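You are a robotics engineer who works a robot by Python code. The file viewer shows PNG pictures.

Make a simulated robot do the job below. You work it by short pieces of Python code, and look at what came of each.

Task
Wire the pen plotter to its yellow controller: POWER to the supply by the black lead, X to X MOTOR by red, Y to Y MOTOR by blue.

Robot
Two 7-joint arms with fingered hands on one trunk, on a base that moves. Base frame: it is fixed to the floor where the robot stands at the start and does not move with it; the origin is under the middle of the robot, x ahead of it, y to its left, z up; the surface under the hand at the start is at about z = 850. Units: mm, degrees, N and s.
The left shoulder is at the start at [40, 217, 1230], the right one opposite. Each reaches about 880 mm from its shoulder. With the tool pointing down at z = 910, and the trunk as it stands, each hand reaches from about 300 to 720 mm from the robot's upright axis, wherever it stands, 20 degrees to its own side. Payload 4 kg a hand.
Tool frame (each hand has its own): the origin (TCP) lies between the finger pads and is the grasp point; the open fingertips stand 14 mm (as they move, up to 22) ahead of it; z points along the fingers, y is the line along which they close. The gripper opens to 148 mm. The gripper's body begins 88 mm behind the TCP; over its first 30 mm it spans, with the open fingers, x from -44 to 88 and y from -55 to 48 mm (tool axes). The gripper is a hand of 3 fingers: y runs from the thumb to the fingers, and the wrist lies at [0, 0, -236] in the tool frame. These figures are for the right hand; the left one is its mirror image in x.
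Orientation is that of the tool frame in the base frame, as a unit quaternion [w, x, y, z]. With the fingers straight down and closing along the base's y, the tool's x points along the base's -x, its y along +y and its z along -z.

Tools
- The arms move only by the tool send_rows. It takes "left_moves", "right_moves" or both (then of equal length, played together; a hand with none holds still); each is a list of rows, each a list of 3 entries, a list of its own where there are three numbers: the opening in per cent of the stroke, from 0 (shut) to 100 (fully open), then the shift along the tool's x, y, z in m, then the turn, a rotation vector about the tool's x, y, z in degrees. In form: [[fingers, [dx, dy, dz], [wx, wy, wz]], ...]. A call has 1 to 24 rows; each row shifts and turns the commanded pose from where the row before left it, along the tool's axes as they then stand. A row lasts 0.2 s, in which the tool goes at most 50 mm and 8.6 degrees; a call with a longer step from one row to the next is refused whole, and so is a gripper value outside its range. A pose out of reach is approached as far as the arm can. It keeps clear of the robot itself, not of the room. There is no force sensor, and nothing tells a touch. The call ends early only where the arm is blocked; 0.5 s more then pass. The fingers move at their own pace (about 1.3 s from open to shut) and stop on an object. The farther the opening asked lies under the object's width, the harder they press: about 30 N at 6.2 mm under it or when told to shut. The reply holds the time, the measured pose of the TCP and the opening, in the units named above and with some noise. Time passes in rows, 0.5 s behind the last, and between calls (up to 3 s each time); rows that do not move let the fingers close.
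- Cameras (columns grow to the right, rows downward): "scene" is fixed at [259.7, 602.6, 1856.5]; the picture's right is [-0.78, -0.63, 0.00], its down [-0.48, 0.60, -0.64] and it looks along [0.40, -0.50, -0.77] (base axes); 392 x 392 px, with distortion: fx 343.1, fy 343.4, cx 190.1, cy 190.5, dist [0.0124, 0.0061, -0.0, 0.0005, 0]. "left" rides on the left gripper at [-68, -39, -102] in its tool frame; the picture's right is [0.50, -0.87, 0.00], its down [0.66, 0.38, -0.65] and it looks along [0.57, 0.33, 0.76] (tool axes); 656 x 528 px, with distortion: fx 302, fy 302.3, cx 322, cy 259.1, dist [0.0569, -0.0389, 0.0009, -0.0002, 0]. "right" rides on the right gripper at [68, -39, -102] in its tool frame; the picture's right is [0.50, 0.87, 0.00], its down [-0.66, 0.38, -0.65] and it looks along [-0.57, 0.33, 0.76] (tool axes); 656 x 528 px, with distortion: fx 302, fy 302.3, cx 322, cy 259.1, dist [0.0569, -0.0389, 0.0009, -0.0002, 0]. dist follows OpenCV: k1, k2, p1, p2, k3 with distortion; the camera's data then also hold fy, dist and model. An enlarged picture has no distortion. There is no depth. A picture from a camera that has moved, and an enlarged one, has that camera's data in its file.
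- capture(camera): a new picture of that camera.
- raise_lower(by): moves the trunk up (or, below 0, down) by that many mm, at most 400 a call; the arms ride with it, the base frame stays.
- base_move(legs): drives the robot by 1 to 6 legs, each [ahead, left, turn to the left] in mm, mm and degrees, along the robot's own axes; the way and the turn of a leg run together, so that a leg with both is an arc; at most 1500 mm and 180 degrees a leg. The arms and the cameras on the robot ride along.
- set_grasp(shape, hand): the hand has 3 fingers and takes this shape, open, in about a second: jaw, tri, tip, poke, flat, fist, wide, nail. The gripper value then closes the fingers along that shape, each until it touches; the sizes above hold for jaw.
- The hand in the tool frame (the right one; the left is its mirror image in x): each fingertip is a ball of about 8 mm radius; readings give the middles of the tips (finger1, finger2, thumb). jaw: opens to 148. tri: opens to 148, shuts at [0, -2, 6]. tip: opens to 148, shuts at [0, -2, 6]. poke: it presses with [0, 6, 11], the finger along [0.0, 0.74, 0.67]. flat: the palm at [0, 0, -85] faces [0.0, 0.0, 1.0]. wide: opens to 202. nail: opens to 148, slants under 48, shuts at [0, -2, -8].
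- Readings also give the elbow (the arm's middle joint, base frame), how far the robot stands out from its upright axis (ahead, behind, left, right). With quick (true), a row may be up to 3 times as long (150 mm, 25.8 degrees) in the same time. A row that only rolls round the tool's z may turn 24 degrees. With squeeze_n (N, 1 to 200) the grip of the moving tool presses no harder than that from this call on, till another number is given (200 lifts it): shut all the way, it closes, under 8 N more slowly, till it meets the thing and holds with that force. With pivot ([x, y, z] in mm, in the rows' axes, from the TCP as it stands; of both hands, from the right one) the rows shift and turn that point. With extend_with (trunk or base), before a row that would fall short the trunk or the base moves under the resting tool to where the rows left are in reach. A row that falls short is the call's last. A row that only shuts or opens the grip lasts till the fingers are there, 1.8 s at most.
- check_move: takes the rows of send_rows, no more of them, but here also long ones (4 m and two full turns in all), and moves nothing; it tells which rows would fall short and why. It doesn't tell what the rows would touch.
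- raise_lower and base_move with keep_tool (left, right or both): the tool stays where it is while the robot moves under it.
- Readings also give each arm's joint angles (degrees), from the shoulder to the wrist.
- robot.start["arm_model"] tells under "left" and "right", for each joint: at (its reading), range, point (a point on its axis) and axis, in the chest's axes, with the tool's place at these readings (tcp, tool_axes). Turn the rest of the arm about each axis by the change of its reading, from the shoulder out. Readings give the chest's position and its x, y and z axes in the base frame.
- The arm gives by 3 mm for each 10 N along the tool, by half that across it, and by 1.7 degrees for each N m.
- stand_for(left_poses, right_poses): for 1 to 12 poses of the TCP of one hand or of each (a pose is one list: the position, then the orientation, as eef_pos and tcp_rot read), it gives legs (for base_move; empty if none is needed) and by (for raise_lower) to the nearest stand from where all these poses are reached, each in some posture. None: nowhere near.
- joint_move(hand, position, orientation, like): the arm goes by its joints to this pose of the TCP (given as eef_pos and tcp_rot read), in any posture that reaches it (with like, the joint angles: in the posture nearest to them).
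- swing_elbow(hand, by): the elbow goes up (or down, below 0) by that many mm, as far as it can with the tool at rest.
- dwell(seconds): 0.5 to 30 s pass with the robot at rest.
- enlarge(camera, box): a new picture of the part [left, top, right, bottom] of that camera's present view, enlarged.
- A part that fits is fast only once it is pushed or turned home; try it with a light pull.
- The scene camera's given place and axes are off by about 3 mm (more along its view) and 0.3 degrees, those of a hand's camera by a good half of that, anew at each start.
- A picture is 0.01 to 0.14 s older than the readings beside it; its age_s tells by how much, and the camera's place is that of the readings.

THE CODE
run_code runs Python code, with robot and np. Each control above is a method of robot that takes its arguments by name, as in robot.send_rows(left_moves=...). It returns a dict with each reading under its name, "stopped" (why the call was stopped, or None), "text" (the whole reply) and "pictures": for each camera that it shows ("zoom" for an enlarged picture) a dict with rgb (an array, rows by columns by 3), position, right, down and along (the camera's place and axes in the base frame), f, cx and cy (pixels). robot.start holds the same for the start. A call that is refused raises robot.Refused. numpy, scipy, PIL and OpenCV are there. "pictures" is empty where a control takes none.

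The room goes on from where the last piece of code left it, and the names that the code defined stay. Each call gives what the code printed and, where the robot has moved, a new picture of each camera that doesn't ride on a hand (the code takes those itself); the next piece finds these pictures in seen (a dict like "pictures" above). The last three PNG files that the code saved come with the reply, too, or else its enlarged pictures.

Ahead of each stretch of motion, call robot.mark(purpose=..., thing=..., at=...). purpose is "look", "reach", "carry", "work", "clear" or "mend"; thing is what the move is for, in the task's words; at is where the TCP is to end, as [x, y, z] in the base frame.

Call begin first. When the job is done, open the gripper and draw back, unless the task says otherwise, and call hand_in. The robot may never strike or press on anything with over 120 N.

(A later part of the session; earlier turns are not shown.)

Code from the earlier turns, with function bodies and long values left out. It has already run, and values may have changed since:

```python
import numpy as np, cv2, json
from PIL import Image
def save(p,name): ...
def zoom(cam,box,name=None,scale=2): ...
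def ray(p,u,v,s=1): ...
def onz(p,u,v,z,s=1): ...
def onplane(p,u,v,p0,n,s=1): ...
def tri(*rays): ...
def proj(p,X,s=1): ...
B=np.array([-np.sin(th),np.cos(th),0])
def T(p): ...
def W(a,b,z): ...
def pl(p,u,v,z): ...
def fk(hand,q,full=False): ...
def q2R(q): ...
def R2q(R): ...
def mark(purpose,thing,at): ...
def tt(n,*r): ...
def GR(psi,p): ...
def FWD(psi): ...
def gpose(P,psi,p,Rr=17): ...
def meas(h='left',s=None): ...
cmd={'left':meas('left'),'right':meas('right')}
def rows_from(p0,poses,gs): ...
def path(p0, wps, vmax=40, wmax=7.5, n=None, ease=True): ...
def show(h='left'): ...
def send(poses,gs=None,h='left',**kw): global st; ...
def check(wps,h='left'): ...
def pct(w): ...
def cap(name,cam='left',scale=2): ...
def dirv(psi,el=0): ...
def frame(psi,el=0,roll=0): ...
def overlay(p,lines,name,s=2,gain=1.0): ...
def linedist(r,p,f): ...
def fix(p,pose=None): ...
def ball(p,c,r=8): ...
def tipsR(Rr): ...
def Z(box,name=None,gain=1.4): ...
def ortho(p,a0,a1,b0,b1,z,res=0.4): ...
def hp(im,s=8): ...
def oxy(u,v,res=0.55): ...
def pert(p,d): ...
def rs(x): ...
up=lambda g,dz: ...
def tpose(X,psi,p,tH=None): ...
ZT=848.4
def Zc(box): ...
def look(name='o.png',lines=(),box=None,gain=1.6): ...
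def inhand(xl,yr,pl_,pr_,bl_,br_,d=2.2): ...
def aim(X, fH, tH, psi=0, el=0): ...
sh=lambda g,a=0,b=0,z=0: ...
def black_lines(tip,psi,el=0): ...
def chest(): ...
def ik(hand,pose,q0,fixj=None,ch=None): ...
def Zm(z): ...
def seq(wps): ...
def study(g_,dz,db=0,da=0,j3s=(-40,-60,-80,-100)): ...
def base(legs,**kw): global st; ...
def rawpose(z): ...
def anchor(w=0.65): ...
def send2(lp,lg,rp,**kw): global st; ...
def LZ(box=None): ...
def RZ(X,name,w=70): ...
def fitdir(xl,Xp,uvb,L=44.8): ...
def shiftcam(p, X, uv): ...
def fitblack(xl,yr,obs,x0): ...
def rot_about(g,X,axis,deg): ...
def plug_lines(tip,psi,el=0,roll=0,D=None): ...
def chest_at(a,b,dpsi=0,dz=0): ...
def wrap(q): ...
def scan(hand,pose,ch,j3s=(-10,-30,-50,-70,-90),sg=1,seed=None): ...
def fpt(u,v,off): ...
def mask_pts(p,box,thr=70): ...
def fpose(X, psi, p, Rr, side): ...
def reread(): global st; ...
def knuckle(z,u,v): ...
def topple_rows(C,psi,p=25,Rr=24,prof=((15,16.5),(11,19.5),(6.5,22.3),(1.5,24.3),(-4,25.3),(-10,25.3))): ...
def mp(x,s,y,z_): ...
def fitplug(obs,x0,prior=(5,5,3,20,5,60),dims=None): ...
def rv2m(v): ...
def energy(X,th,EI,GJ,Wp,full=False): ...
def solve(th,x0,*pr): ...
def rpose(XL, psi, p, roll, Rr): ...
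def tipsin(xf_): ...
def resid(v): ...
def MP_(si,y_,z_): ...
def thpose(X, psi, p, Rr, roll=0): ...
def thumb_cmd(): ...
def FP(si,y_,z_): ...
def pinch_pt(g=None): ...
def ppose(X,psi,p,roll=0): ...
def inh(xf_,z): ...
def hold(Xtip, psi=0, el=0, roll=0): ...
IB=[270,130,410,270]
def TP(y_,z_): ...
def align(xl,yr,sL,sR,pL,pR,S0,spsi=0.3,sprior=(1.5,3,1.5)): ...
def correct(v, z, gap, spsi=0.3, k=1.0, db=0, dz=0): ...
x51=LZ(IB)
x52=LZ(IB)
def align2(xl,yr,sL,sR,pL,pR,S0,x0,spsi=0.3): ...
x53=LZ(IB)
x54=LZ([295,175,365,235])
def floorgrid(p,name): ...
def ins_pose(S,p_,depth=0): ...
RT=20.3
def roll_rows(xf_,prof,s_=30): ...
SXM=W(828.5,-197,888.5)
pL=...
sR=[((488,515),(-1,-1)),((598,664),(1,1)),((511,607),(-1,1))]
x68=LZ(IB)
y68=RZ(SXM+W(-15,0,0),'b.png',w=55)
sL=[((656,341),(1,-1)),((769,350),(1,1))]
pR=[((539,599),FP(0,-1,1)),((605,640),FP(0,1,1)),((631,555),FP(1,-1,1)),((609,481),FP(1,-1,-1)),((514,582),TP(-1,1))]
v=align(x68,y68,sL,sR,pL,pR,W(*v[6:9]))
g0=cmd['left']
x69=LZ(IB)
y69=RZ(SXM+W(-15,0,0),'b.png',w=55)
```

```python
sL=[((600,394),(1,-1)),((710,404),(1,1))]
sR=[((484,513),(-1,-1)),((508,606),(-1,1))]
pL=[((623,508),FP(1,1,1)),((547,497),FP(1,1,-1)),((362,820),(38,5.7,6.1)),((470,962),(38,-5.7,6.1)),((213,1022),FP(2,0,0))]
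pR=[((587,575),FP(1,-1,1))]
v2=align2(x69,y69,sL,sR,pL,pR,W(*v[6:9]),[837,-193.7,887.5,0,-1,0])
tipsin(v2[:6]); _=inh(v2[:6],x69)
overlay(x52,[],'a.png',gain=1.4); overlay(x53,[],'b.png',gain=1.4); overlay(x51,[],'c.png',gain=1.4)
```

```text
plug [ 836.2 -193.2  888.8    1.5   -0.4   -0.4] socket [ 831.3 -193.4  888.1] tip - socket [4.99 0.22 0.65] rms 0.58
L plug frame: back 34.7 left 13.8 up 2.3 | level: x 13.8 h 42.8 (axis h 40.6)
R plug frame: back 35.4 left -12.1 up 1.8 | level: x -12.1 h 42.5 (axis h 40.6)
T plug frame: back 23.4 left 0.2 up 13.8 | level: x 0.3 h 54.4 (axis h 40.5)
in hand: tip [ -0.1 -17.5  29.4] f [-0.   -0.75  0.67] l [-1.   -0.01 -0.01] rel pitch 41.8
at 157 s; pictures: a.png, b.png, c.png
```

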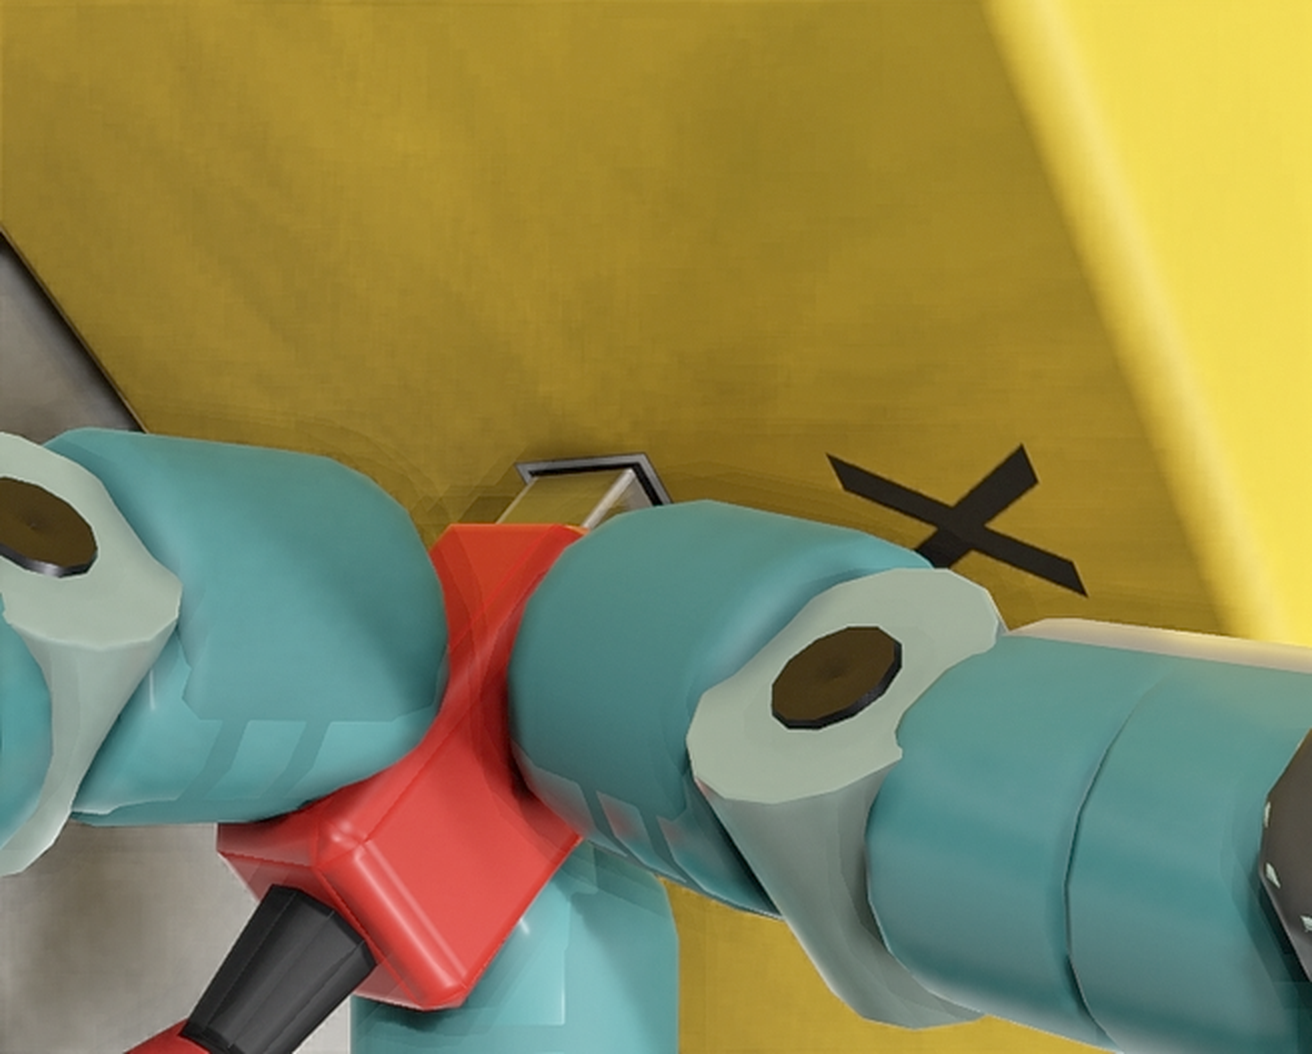

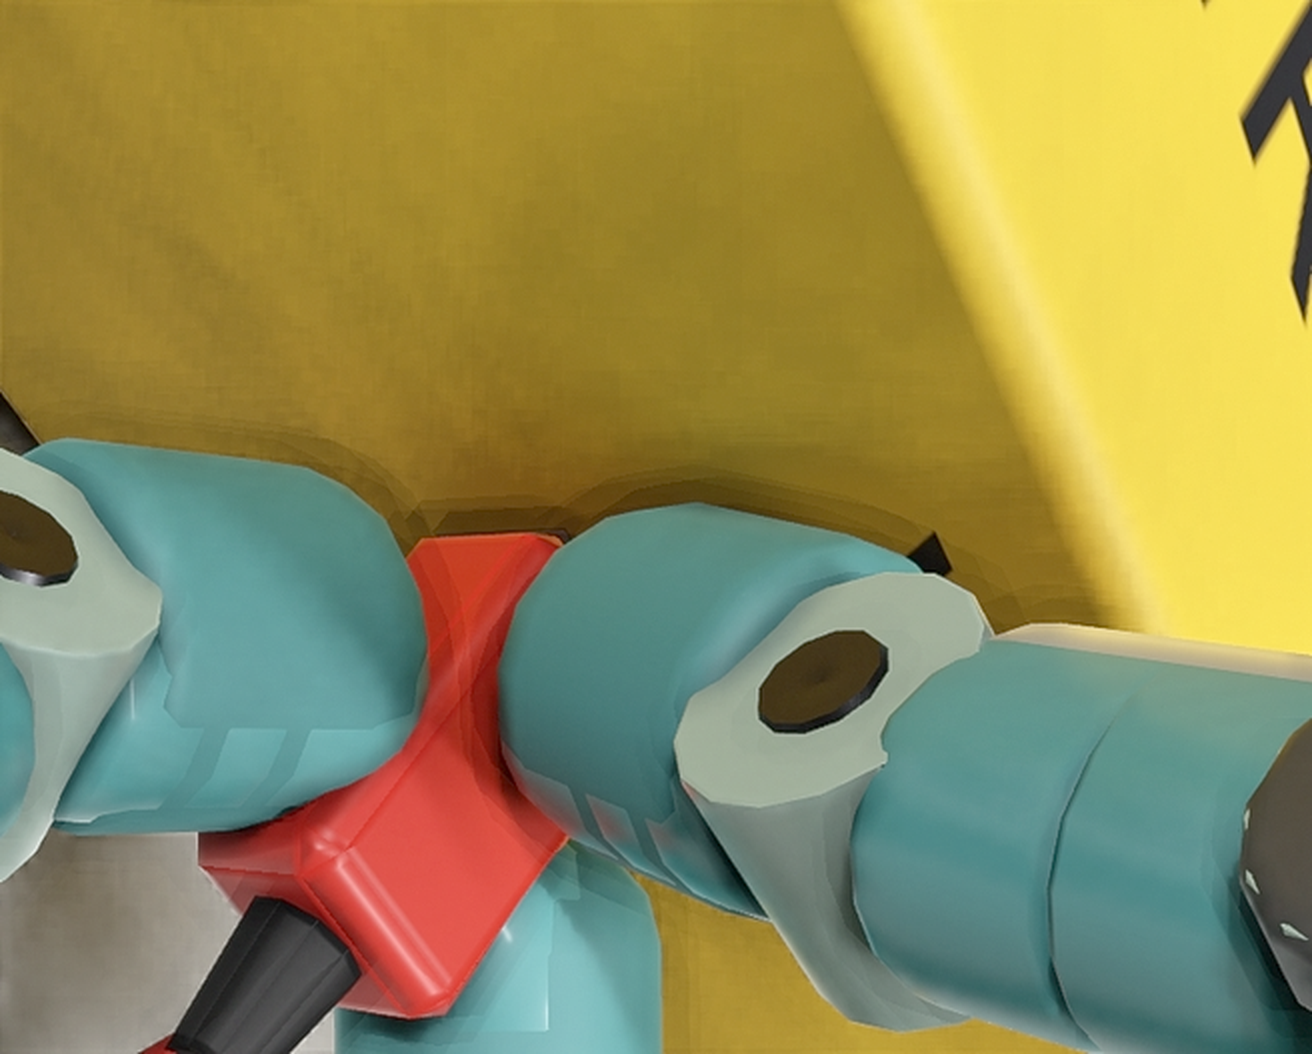

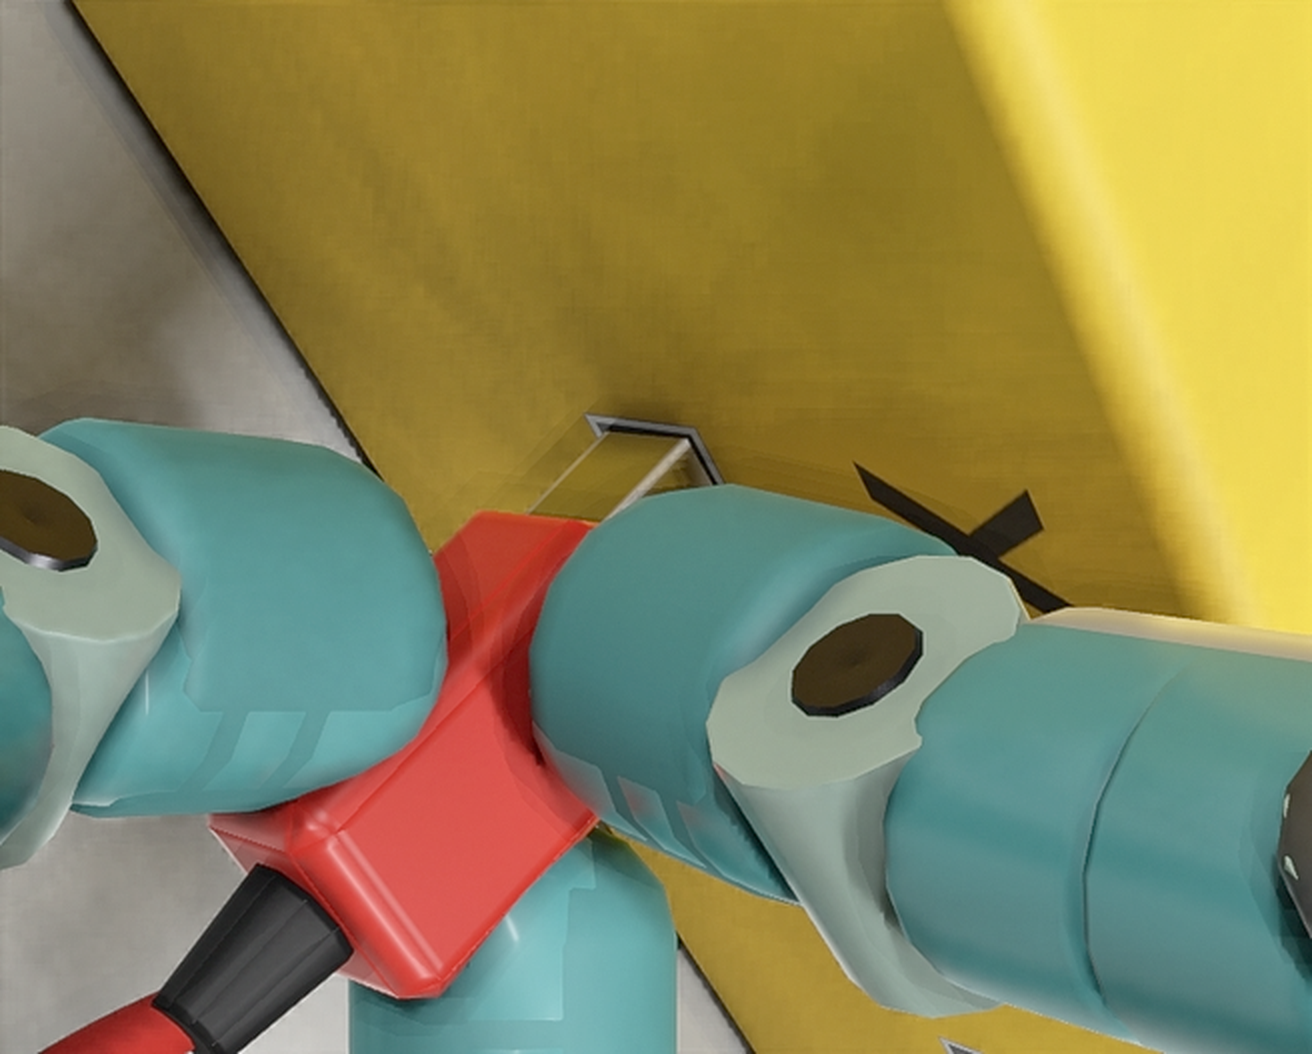

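```python
g0=cmd['left']; Xp=g0[0]+g0[1]@np.array([0,7.8,5.])
ps=[sh(rot_about(g0,Xp,B,-dp),da,-0.2,dz) for dp,da,dz in [(3,1.5,0.6),(7,3,1.6),(11,4.7,2.7),(14,6.5,3.5),(14,9,3.7)]]
check(ps)
send(ps,squeeze_n=22)
x70=LZ(IB); overlay(x70,[],'a.png',gain=1.4)
y70=RZ(SXM+W(-15,0,0),'b.png',w=55)
```

```text
every row is in reach
left fingertips at the last pose, as now bent (base frame): [[697.0, -453.0, 895.0], [688.0, -477.0, 895.0], [701.0, -468.0, 909.0]]
left t 158.2 stopped None TCP [ 807.34 -193.95  897.3 ] err(a,b,z) [-4.87  0.28 -3.52] rot err [-0.07  0.57  0.22] w 16.2
  tips [[-13.5, 7.9, 3.5], [12.1, 8.5, 4.6], [0.1, -7.6, 2.3]] ->  [[805.4, -180.7, 888.4], [806.4, -206.3, 888.1], [813.6, -193.8, 902.2]]
  q [31.9, 56.2, -38.9, 91.0, -158.5, 45.9, 25.5] elbow [ 343.85 -114.42 1058.9 ] chest [ 169.02 -624.02 1231.2 ]
at 158 s; pictures: scene, a.png, b.png
```

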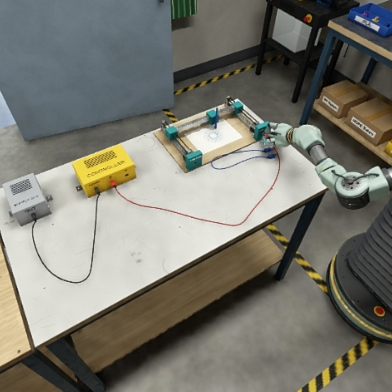

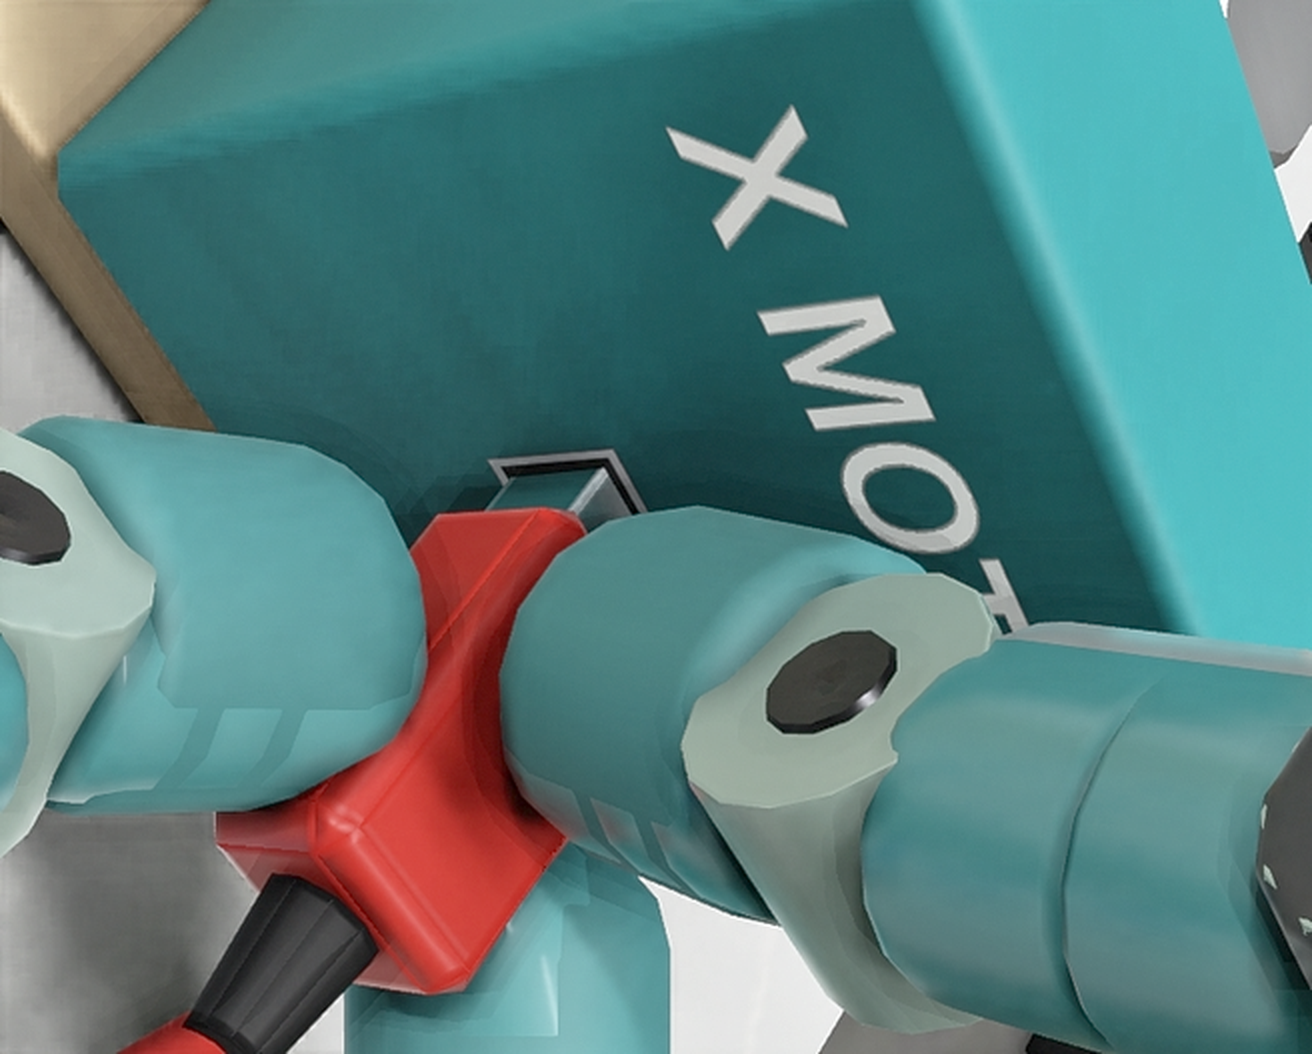

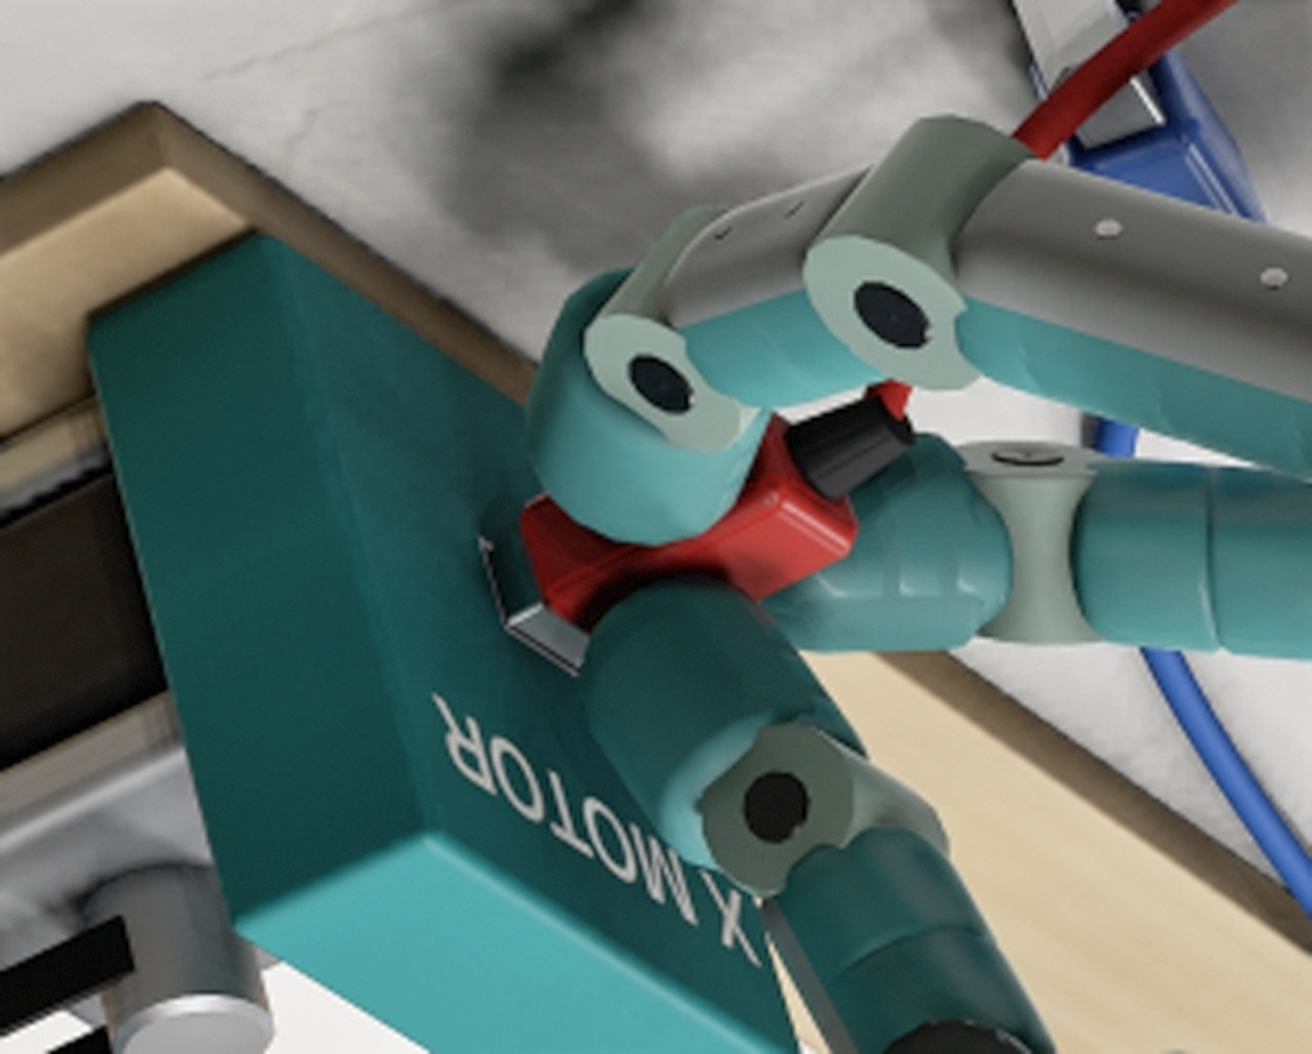

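```python
sL=[((488,460),(1,-1)),((612,450),(1,1))]
sR=[((477,535),(-1,-1)),((503,627),(-1,1))]
pL=[((569,512),FP(1,1,1)),((486,510),FP(1,1,-1)),((362,832),(38,5.7,6.1)),((468,972),(38,-5.7,6.1))]
pR=[((549,603),FP(1,-1,1)),((900,415),FP(2,0,0))]
v2=align2(x70,y70,sL,sR,pL,pR,W(*v[6:9]),[840,-193.7,887.5,0,1,0])
tipsin(v2[:6]); _=inh(v2[:6],x70)
```

```text
plug [ 840.  -192.7  889.3    1.6    2.5    1.1] socket [ 831.3 -193.3  888.4] tip - socket [8.67 0.53 0.95] rms 0.69
L plug frame: back 34.3 left 13.0 up 0.3 | level: x 12.9 h 40.0 (axis h 39.5)
R plug frame: back 34.0 left -12.7 up 0.4 | level: x -12.7 h 39.7 (axis h 39.5)
T plug frame: back 25.8 left -0.1 up 13.9 | level: x -0.3 h 53.8 (axis h 39.8)
in hand: tip [ -1.2 -12.2  31.2] f [-0.01 -0.61  0.79] l [-1.   -0.03 -0.04] rel pitch 52.2
at 158 s; pictures: none, as the robot has not moved
```

```python
g0=cmd['left']
ps=[sh(g0,1.0,0.2,1.2),sh(g0,3.2,0.3,1.6),sh(g0,5.5,0.3,1.7)]
check(ps)
send(ps)
x71=LZ(IB); overlay(x71,[],'a.png',gain=1.4)
y71=RZ(SXM+W(-15,0,0),'b.png',w=55)
```

```text
every row is in reach
left fingertips at the last pose, as now bent (base frame): [[702.0, -454.0, 896.0], [694.0, -478.0, 896.0], [705.0, -469.0, 910.0]]
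left t 159.5 stopped None TCP [ 811.44 -193.49  899.6 ] err(a,b,z) [-6.28  0.44 -2.92] rot err [-0.07  0.57  0.22] w 17.0
  tips [[-13.5, 6.0, 4.0], [13.4, 7.5, 3.7], [-0.4, -2.3, 0.4]] ->  [[811.0, -180.2, 892.0], [810.4, -207.2, 891.7], [813.1, -193.0, 901.2]]
  q [32.9, 55.8, -39.2, 90.0, -157.7, 45.9, 24.6] elbow [ 349.97 -119.4  1056.4 ] chest [ 168.92 -624.06 1231.2 ]
at 159 s; pictures: scene, a.png, b.png
```

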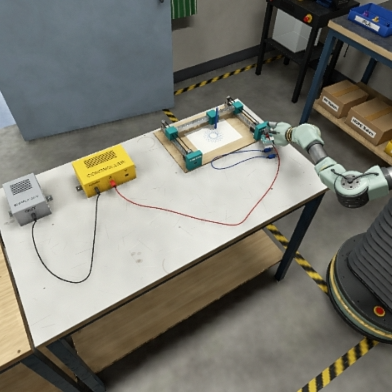

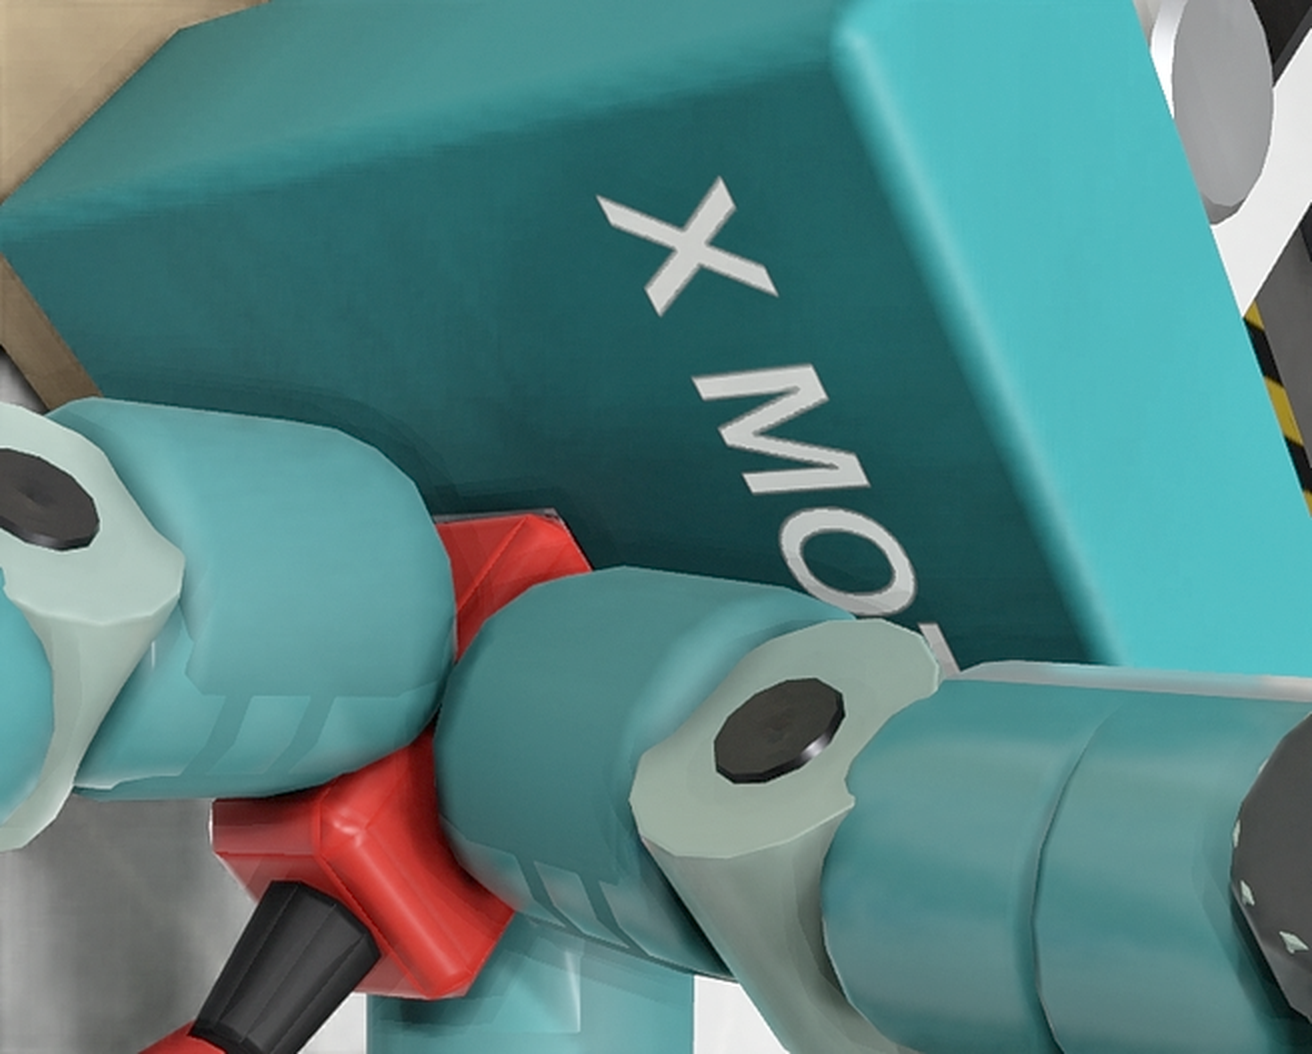

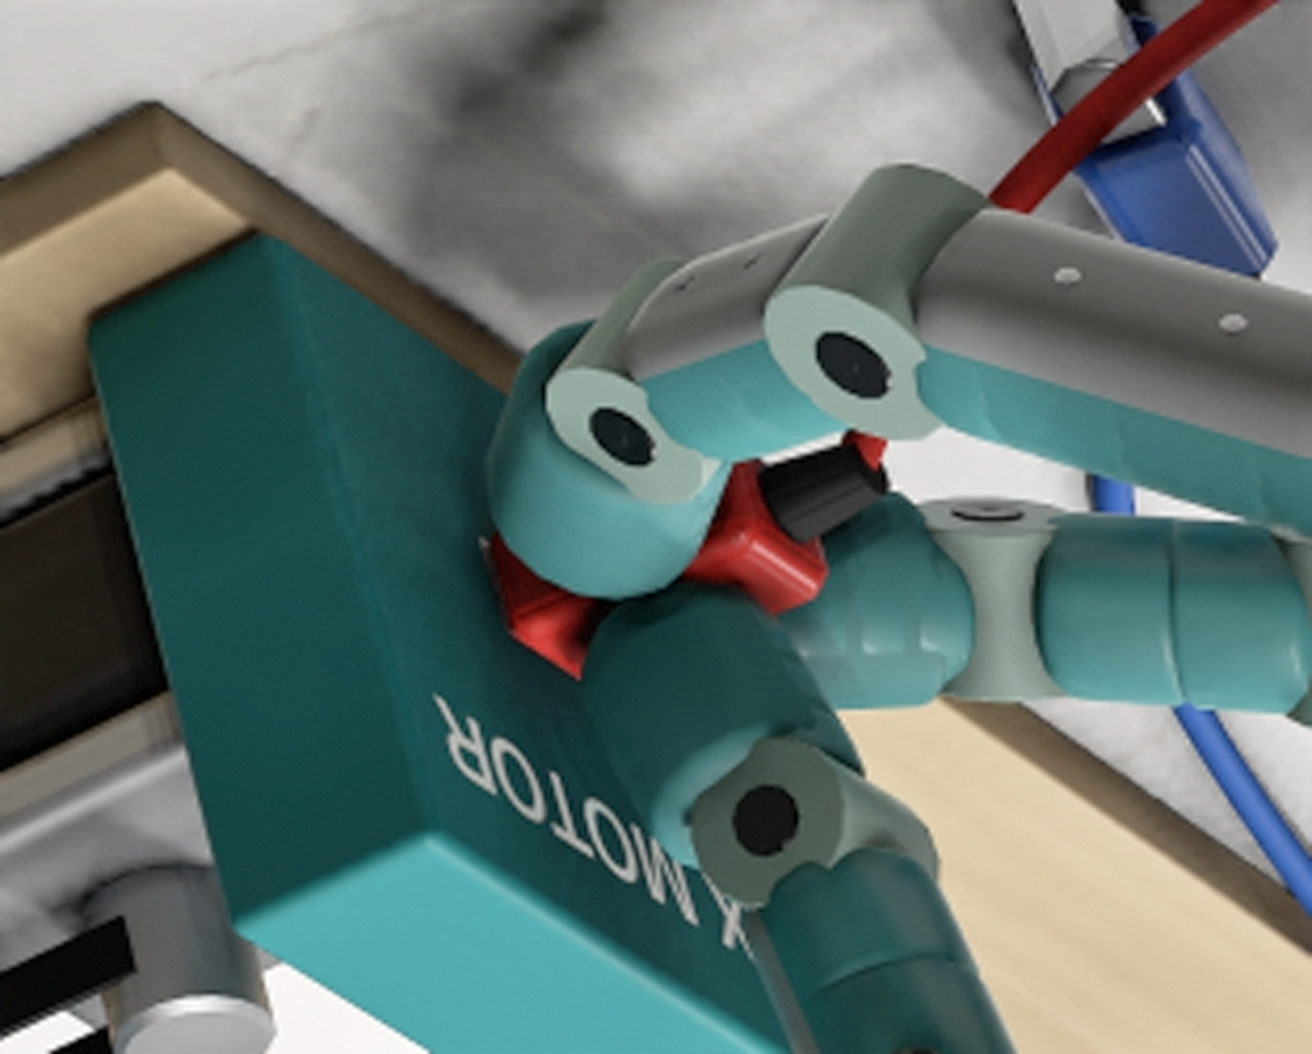

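```python
xa=LZ([295,175,365,235])
g0=cmd['left']
send([sh(g0,2.0,0,0)])
x72=LZ([295,175,365,235]); 
def side(ims,name,gain=1.4):
    a=np.concatenate([ (255*(p['rgb']/255.)**(1/gain)).astype(np.uint8) for p in ims],axis=1); Image.fromarray(a).save(name)
side([xa,x72,x54],'a.png')
y72=RZ(SXM+W(-15,0,0),'b.png',w=55)
```

```text
left t 160.4 stopped None TCP [ 812.06 -195.18  899.8 ] err(a,b,z) [-7.65 -1.25 -2.72] rot err [-0.15  0.63  0.18] w 16.9
  tips [[-13.4, 6.5, 4.0], [13.4, 7.5, 3.7], [-0.3, -2.0, -1.6]] ->  [[811.3, -182.0, 891.8], [811.0, -208.9, 892.0], [811.9, -194.8, 902.3]]
  q [33.2, 55.6, -39.4, 89.7, -157.3, 45.9, 24.2] elbow [ 350.72 -118.27 1057.8 ] chest [ 168.85 -623.87 1230.  ]
at 160 s; pictures: scene, a.png, b.png
```

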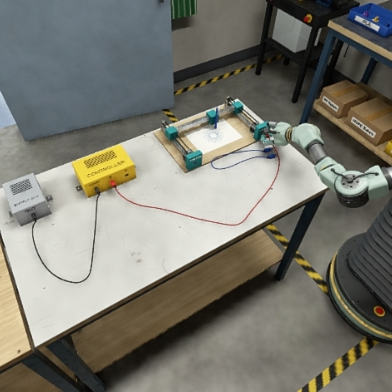

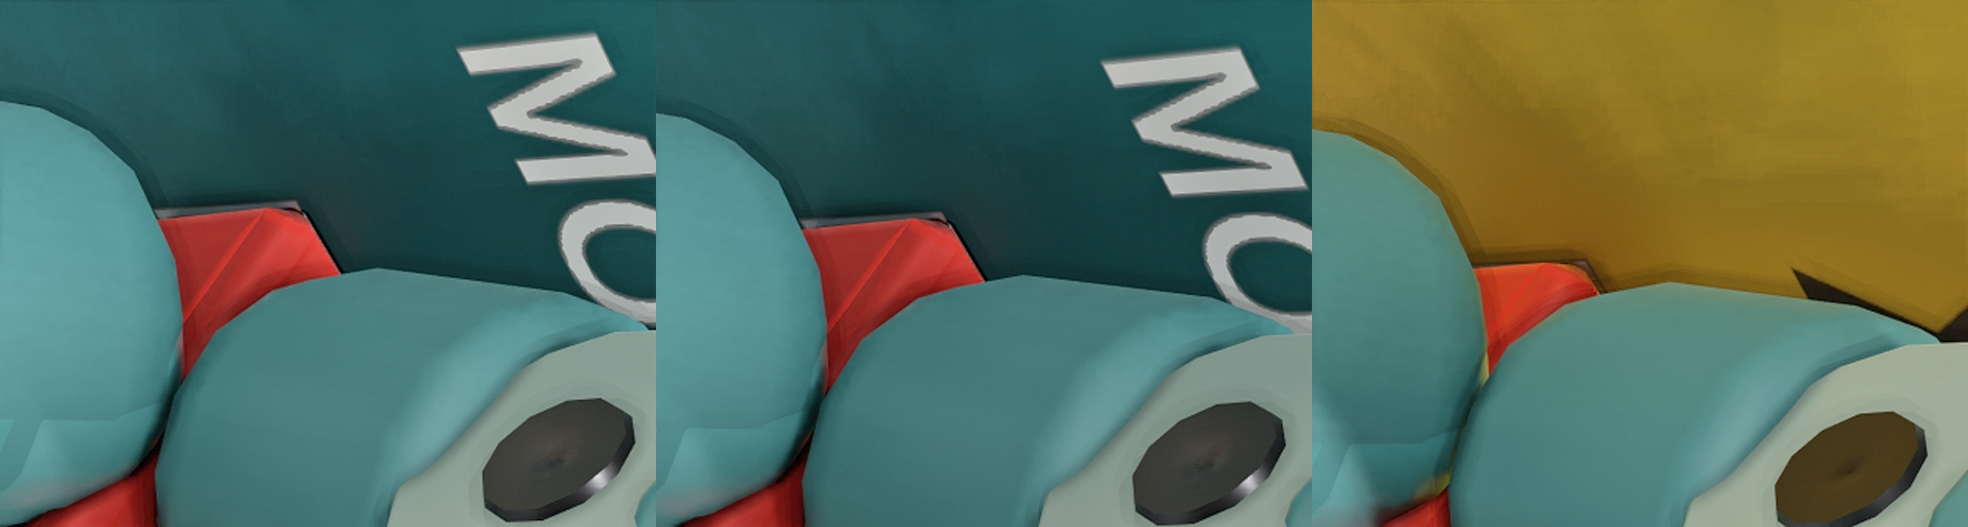

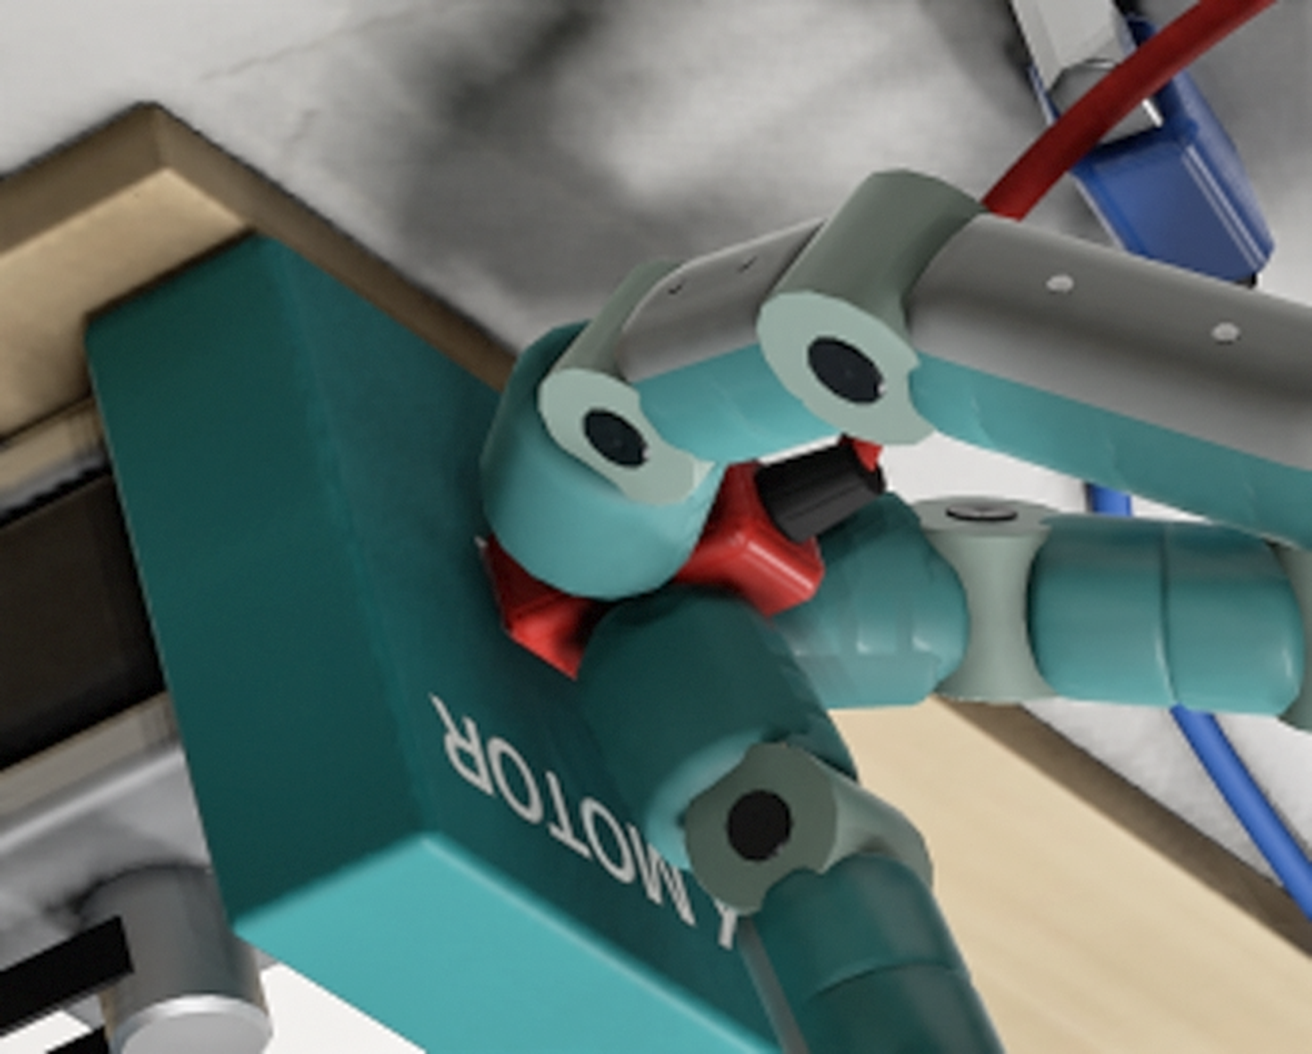

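```python
g0=cmd['left']
send([sh(g0,-5,-0.3,-1.5),sh(g0,-10,-0.5,-2.7)])
x73=LZ([295,175,365,235]); side([x72,x73],'a.png')
y73=RZ(SXM+W(-15,0,0),'b.png',w=55)
```

```text
left t 161.5 stopped None TCP [ 809.89 -194.49  900.3 ] err(a,b,z) [ 0.18 -0.06  0.48] rot err [ 0.08 -0.03  0.14] w 16.7
  tips [[-12.3, 5.1, 3.4], [11.3, 5.7, 3.4], [-0.1, -3.5, 0.4]] ->  [[809.6, -182.4, 893.8], [809.6, -206.0, 894.0], [812.2, -194.3, 902.9]]
  q [31.6, 56.1, -38.3, 91.3, -159.0, 45.6, 25.8] elbow [ 343.18 -116.91 1057.  ] chest [ 172.  -624.3 1230.2]
at 161 s; pictures: scene, a.png, b.png
```

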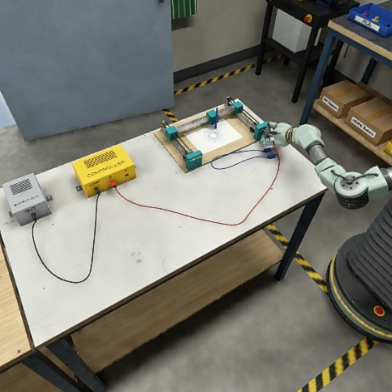

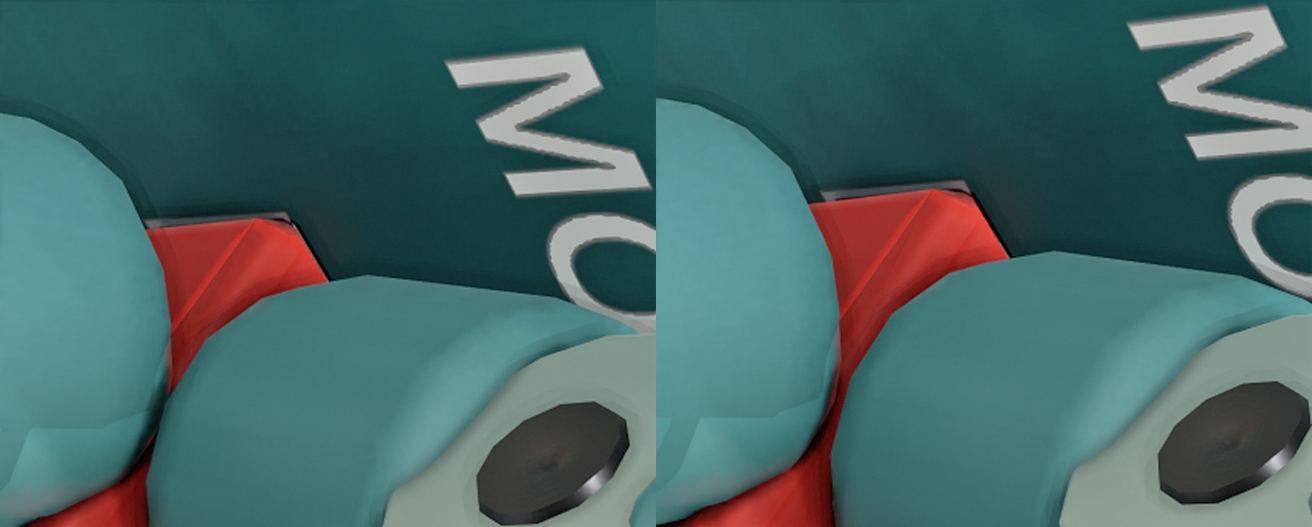

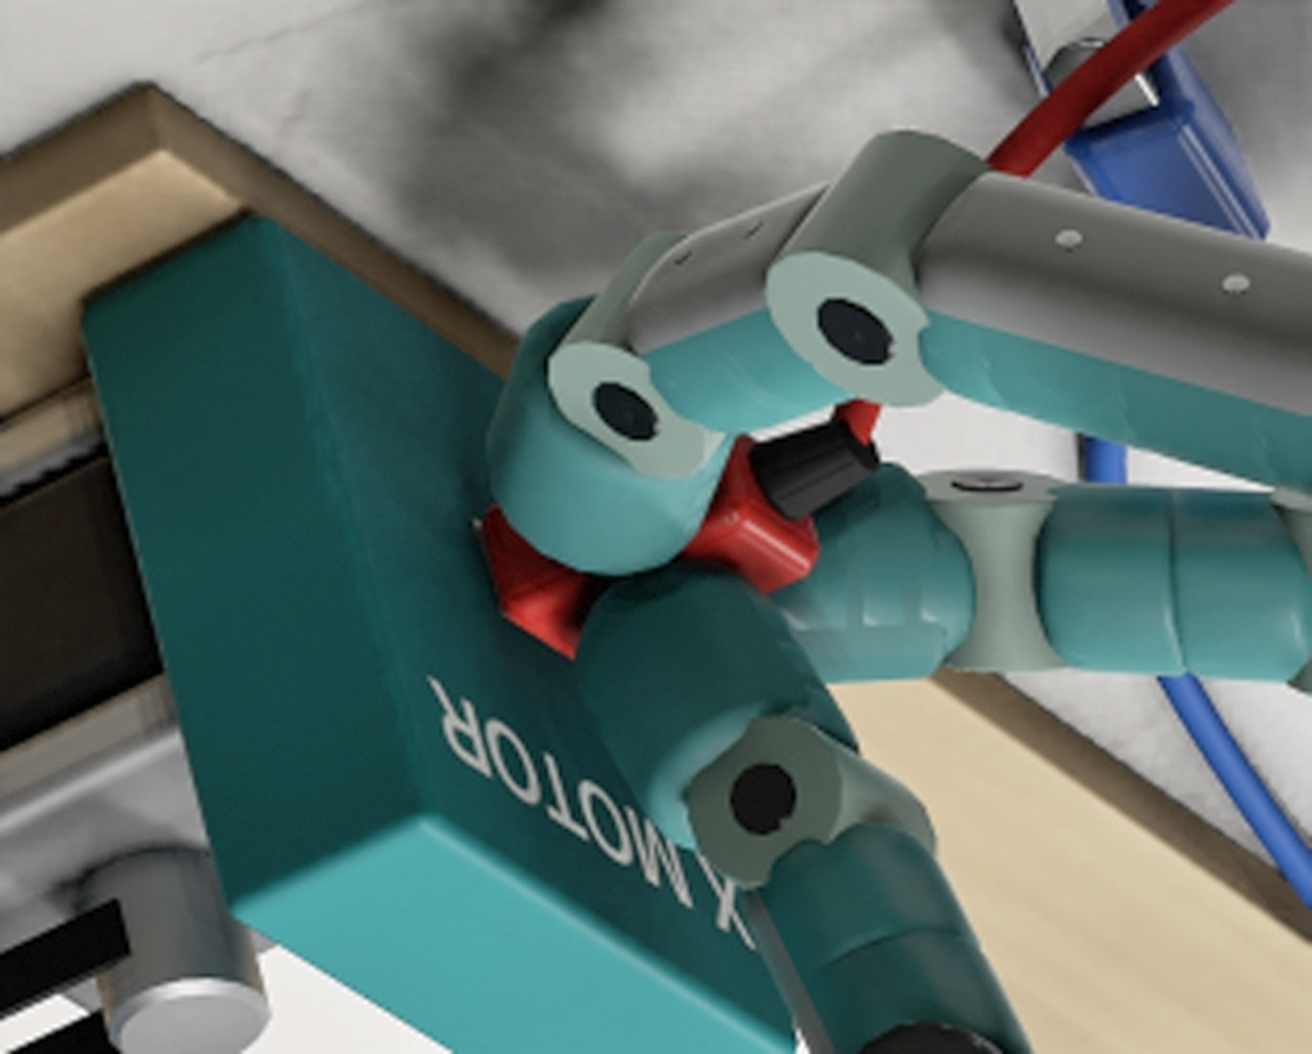

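```python
g0=cmd['left']
send([sh(g0,-2.2,0,0)])
x74=LZ([295,175,365,235]); side([x73,x74],'a.png')
yb=RZ(W(745,-170,860),'b.png',w=80)
xb=[768,-197,ZT+7.5,-103,0,0]
for ca,cb in [(167,-624),(175,-460),(180,-300),(180,-250)]:
    print('base',ca,cb)
    for nm,g in [('hover-60',thpose(W(745,-165,950),-60,5,RT)),('hover-80',thpose(W(745,-165,950),-80,0,RT)),('start',roll_rows(xb,[(-19.5,20,-8)])[0]),('p21',roll_rows(xb,[(16,23,21)],16)[0]),('lift',ppose(W(790,-165,900),-85,42))]:
        print(' ',nm,'\n   ',scan('left',g,chest_at(ca,cb),(-50,-75)))
```

```text
left t 162.3 stopped None TCP [ 809.91 -195.13  900.8 ] err(a,b,z) [ 2.4  -0.7   0.98] rot err [-0.12 -0.33  0.11] w 15.8
  tips [[-12.3, 5.1, 3.4], [11.3, 5.7, 3.4], [0.1, -4.4, 1.5]] ->  [[809.6, -183.0, 894.3], [809.7, -206.6, 894.5], [813.6, -195.1, 903.6]]
  q [31.1, 56.2, -37.9, 91.7, -159.4, 45.3, 26.1] elbow [ 340.93 -117.75 1055.5 ] chest [ 172.29 -622.49 1230.5 ]
base 167 -624
  hover-60 
    [67, 50, -50, 60, -152, 121, -98] e[448, -145, 1150]
    [78, 53, -75, 59, -129, 107, -89] e[445, -133, 1189]
  hover-80 
    [69, 46, -50, 56, -161, 126, -122] e[465, -161, 1152]
    [79, 50, -75, 56, -136, 112, -111] e[462, -149, 1190]
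  start 
    [62, 41, -50, 52, -163, 111, -136] e[473, -187, 1112]
    [71, 44, -75, 52, -140, 99, -126] e[476, -174, 1149]
  p21 
    J3 -50: -
    J3 -75: -
  lift 
    J3 -50: -
    J3 -75: -
base 175 -460
  hover-60 
    [63, 42, -50, 83, -157, 129, -75] e[479, -17, 1118]
    [76, 47, -75, 83, -132, 109, -60] e[479, 4, 1176]
  hover-80 
    X[65, 38, -50, 79, -167, 138, -103] e[494, -36, 1119]
    [77, 43, -75, 79, -139, 116, -85] e[495, -15, 1176]
  start 
    X[58, 32, -50, 73, -176, 128, -122] e[497, -69, 1077]
    [70, 37, -75, 73, -149, 110, -105] e[506, -46, 1131]
  p21 
    [67, 26, -50, 33, -142, 113, -140] e[534, -105, 1118]
    [73, 29, -75, 33, -115, 103, -134] e[536, -95, 1140]
  lift 
    [64, 36, -50, 39, -113, 105, -123] e[501, -51, 1111]
    [71, 39, -75, 39, -88, 95, -122] e[504, -40, 1138]
base 180 -300
  hover-60 
    X[62, 25, -50, 88, -172, 140, -66] e[531, 47, 1090]
    [76, 31, -75, 88, -139, 113, -42] e[540, 79, 1161]
  hover-80 
    X[64, 21, -50, 82, 178, 150, -96] e[542, 25, 1095]
    [77, 27, -75, 82, -144, 120, -68] e[551, 57, 1163]
  start 
    X[58, 15, -50, 73, 168, 141, -118] e[533, -14, 1055]
    [69, 21, -75, 73, -157, 118, -94] e[552, 18, 1115]
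  p21 
    [63, 17, -50, 51, -145, 111, -116] e[544, 2, 1086]
    [71, 21, -75, 51, -117, 96, -107] e[554, 21, 1125]
  lift 
    [58, 29, -50, 63, -114, 91, -92] e[510, 73, 1073]
    [68, 34, -75, 63, -90, 76, -89] e[520, 94, 1120]
base 180 -250
  hover-60 
    X[62, 18, -50, 86, -177, 143, -65] e[543, 56, 1085]
    [76, 25, -75, 86, -141, 114, -39] e[556, 91, 1157]
  hover-80 
    X[64, 14, -50, 80, 173, 152, -95] e[551, 34, 1092]
    [77, 21, -75, 80, -145, 121, -65] e[564, 69, 1161]
  start 
    X[58, 8, -50, 69, 164, 142, -117] e[539, -5, 1055]
    [70, 14, -75, 69, -159, 120, -92] e[561, 27, 1113]
  p21 
    [63, 12, -50, 50, -147, 110, -112] e[551, 19, 1084]
    [71, 16, -75, 50, -118, 95, -102] e[561, 39, 1123]
  lift 
    [58, 25, -50, 65, -118, 89, -86] e[519, 97, 1065]
    [68, 30, -75, 65, -92, 72, -82] e[531, 120, 1115]
at 162 s; pictures: scene, a.png, b.png
```

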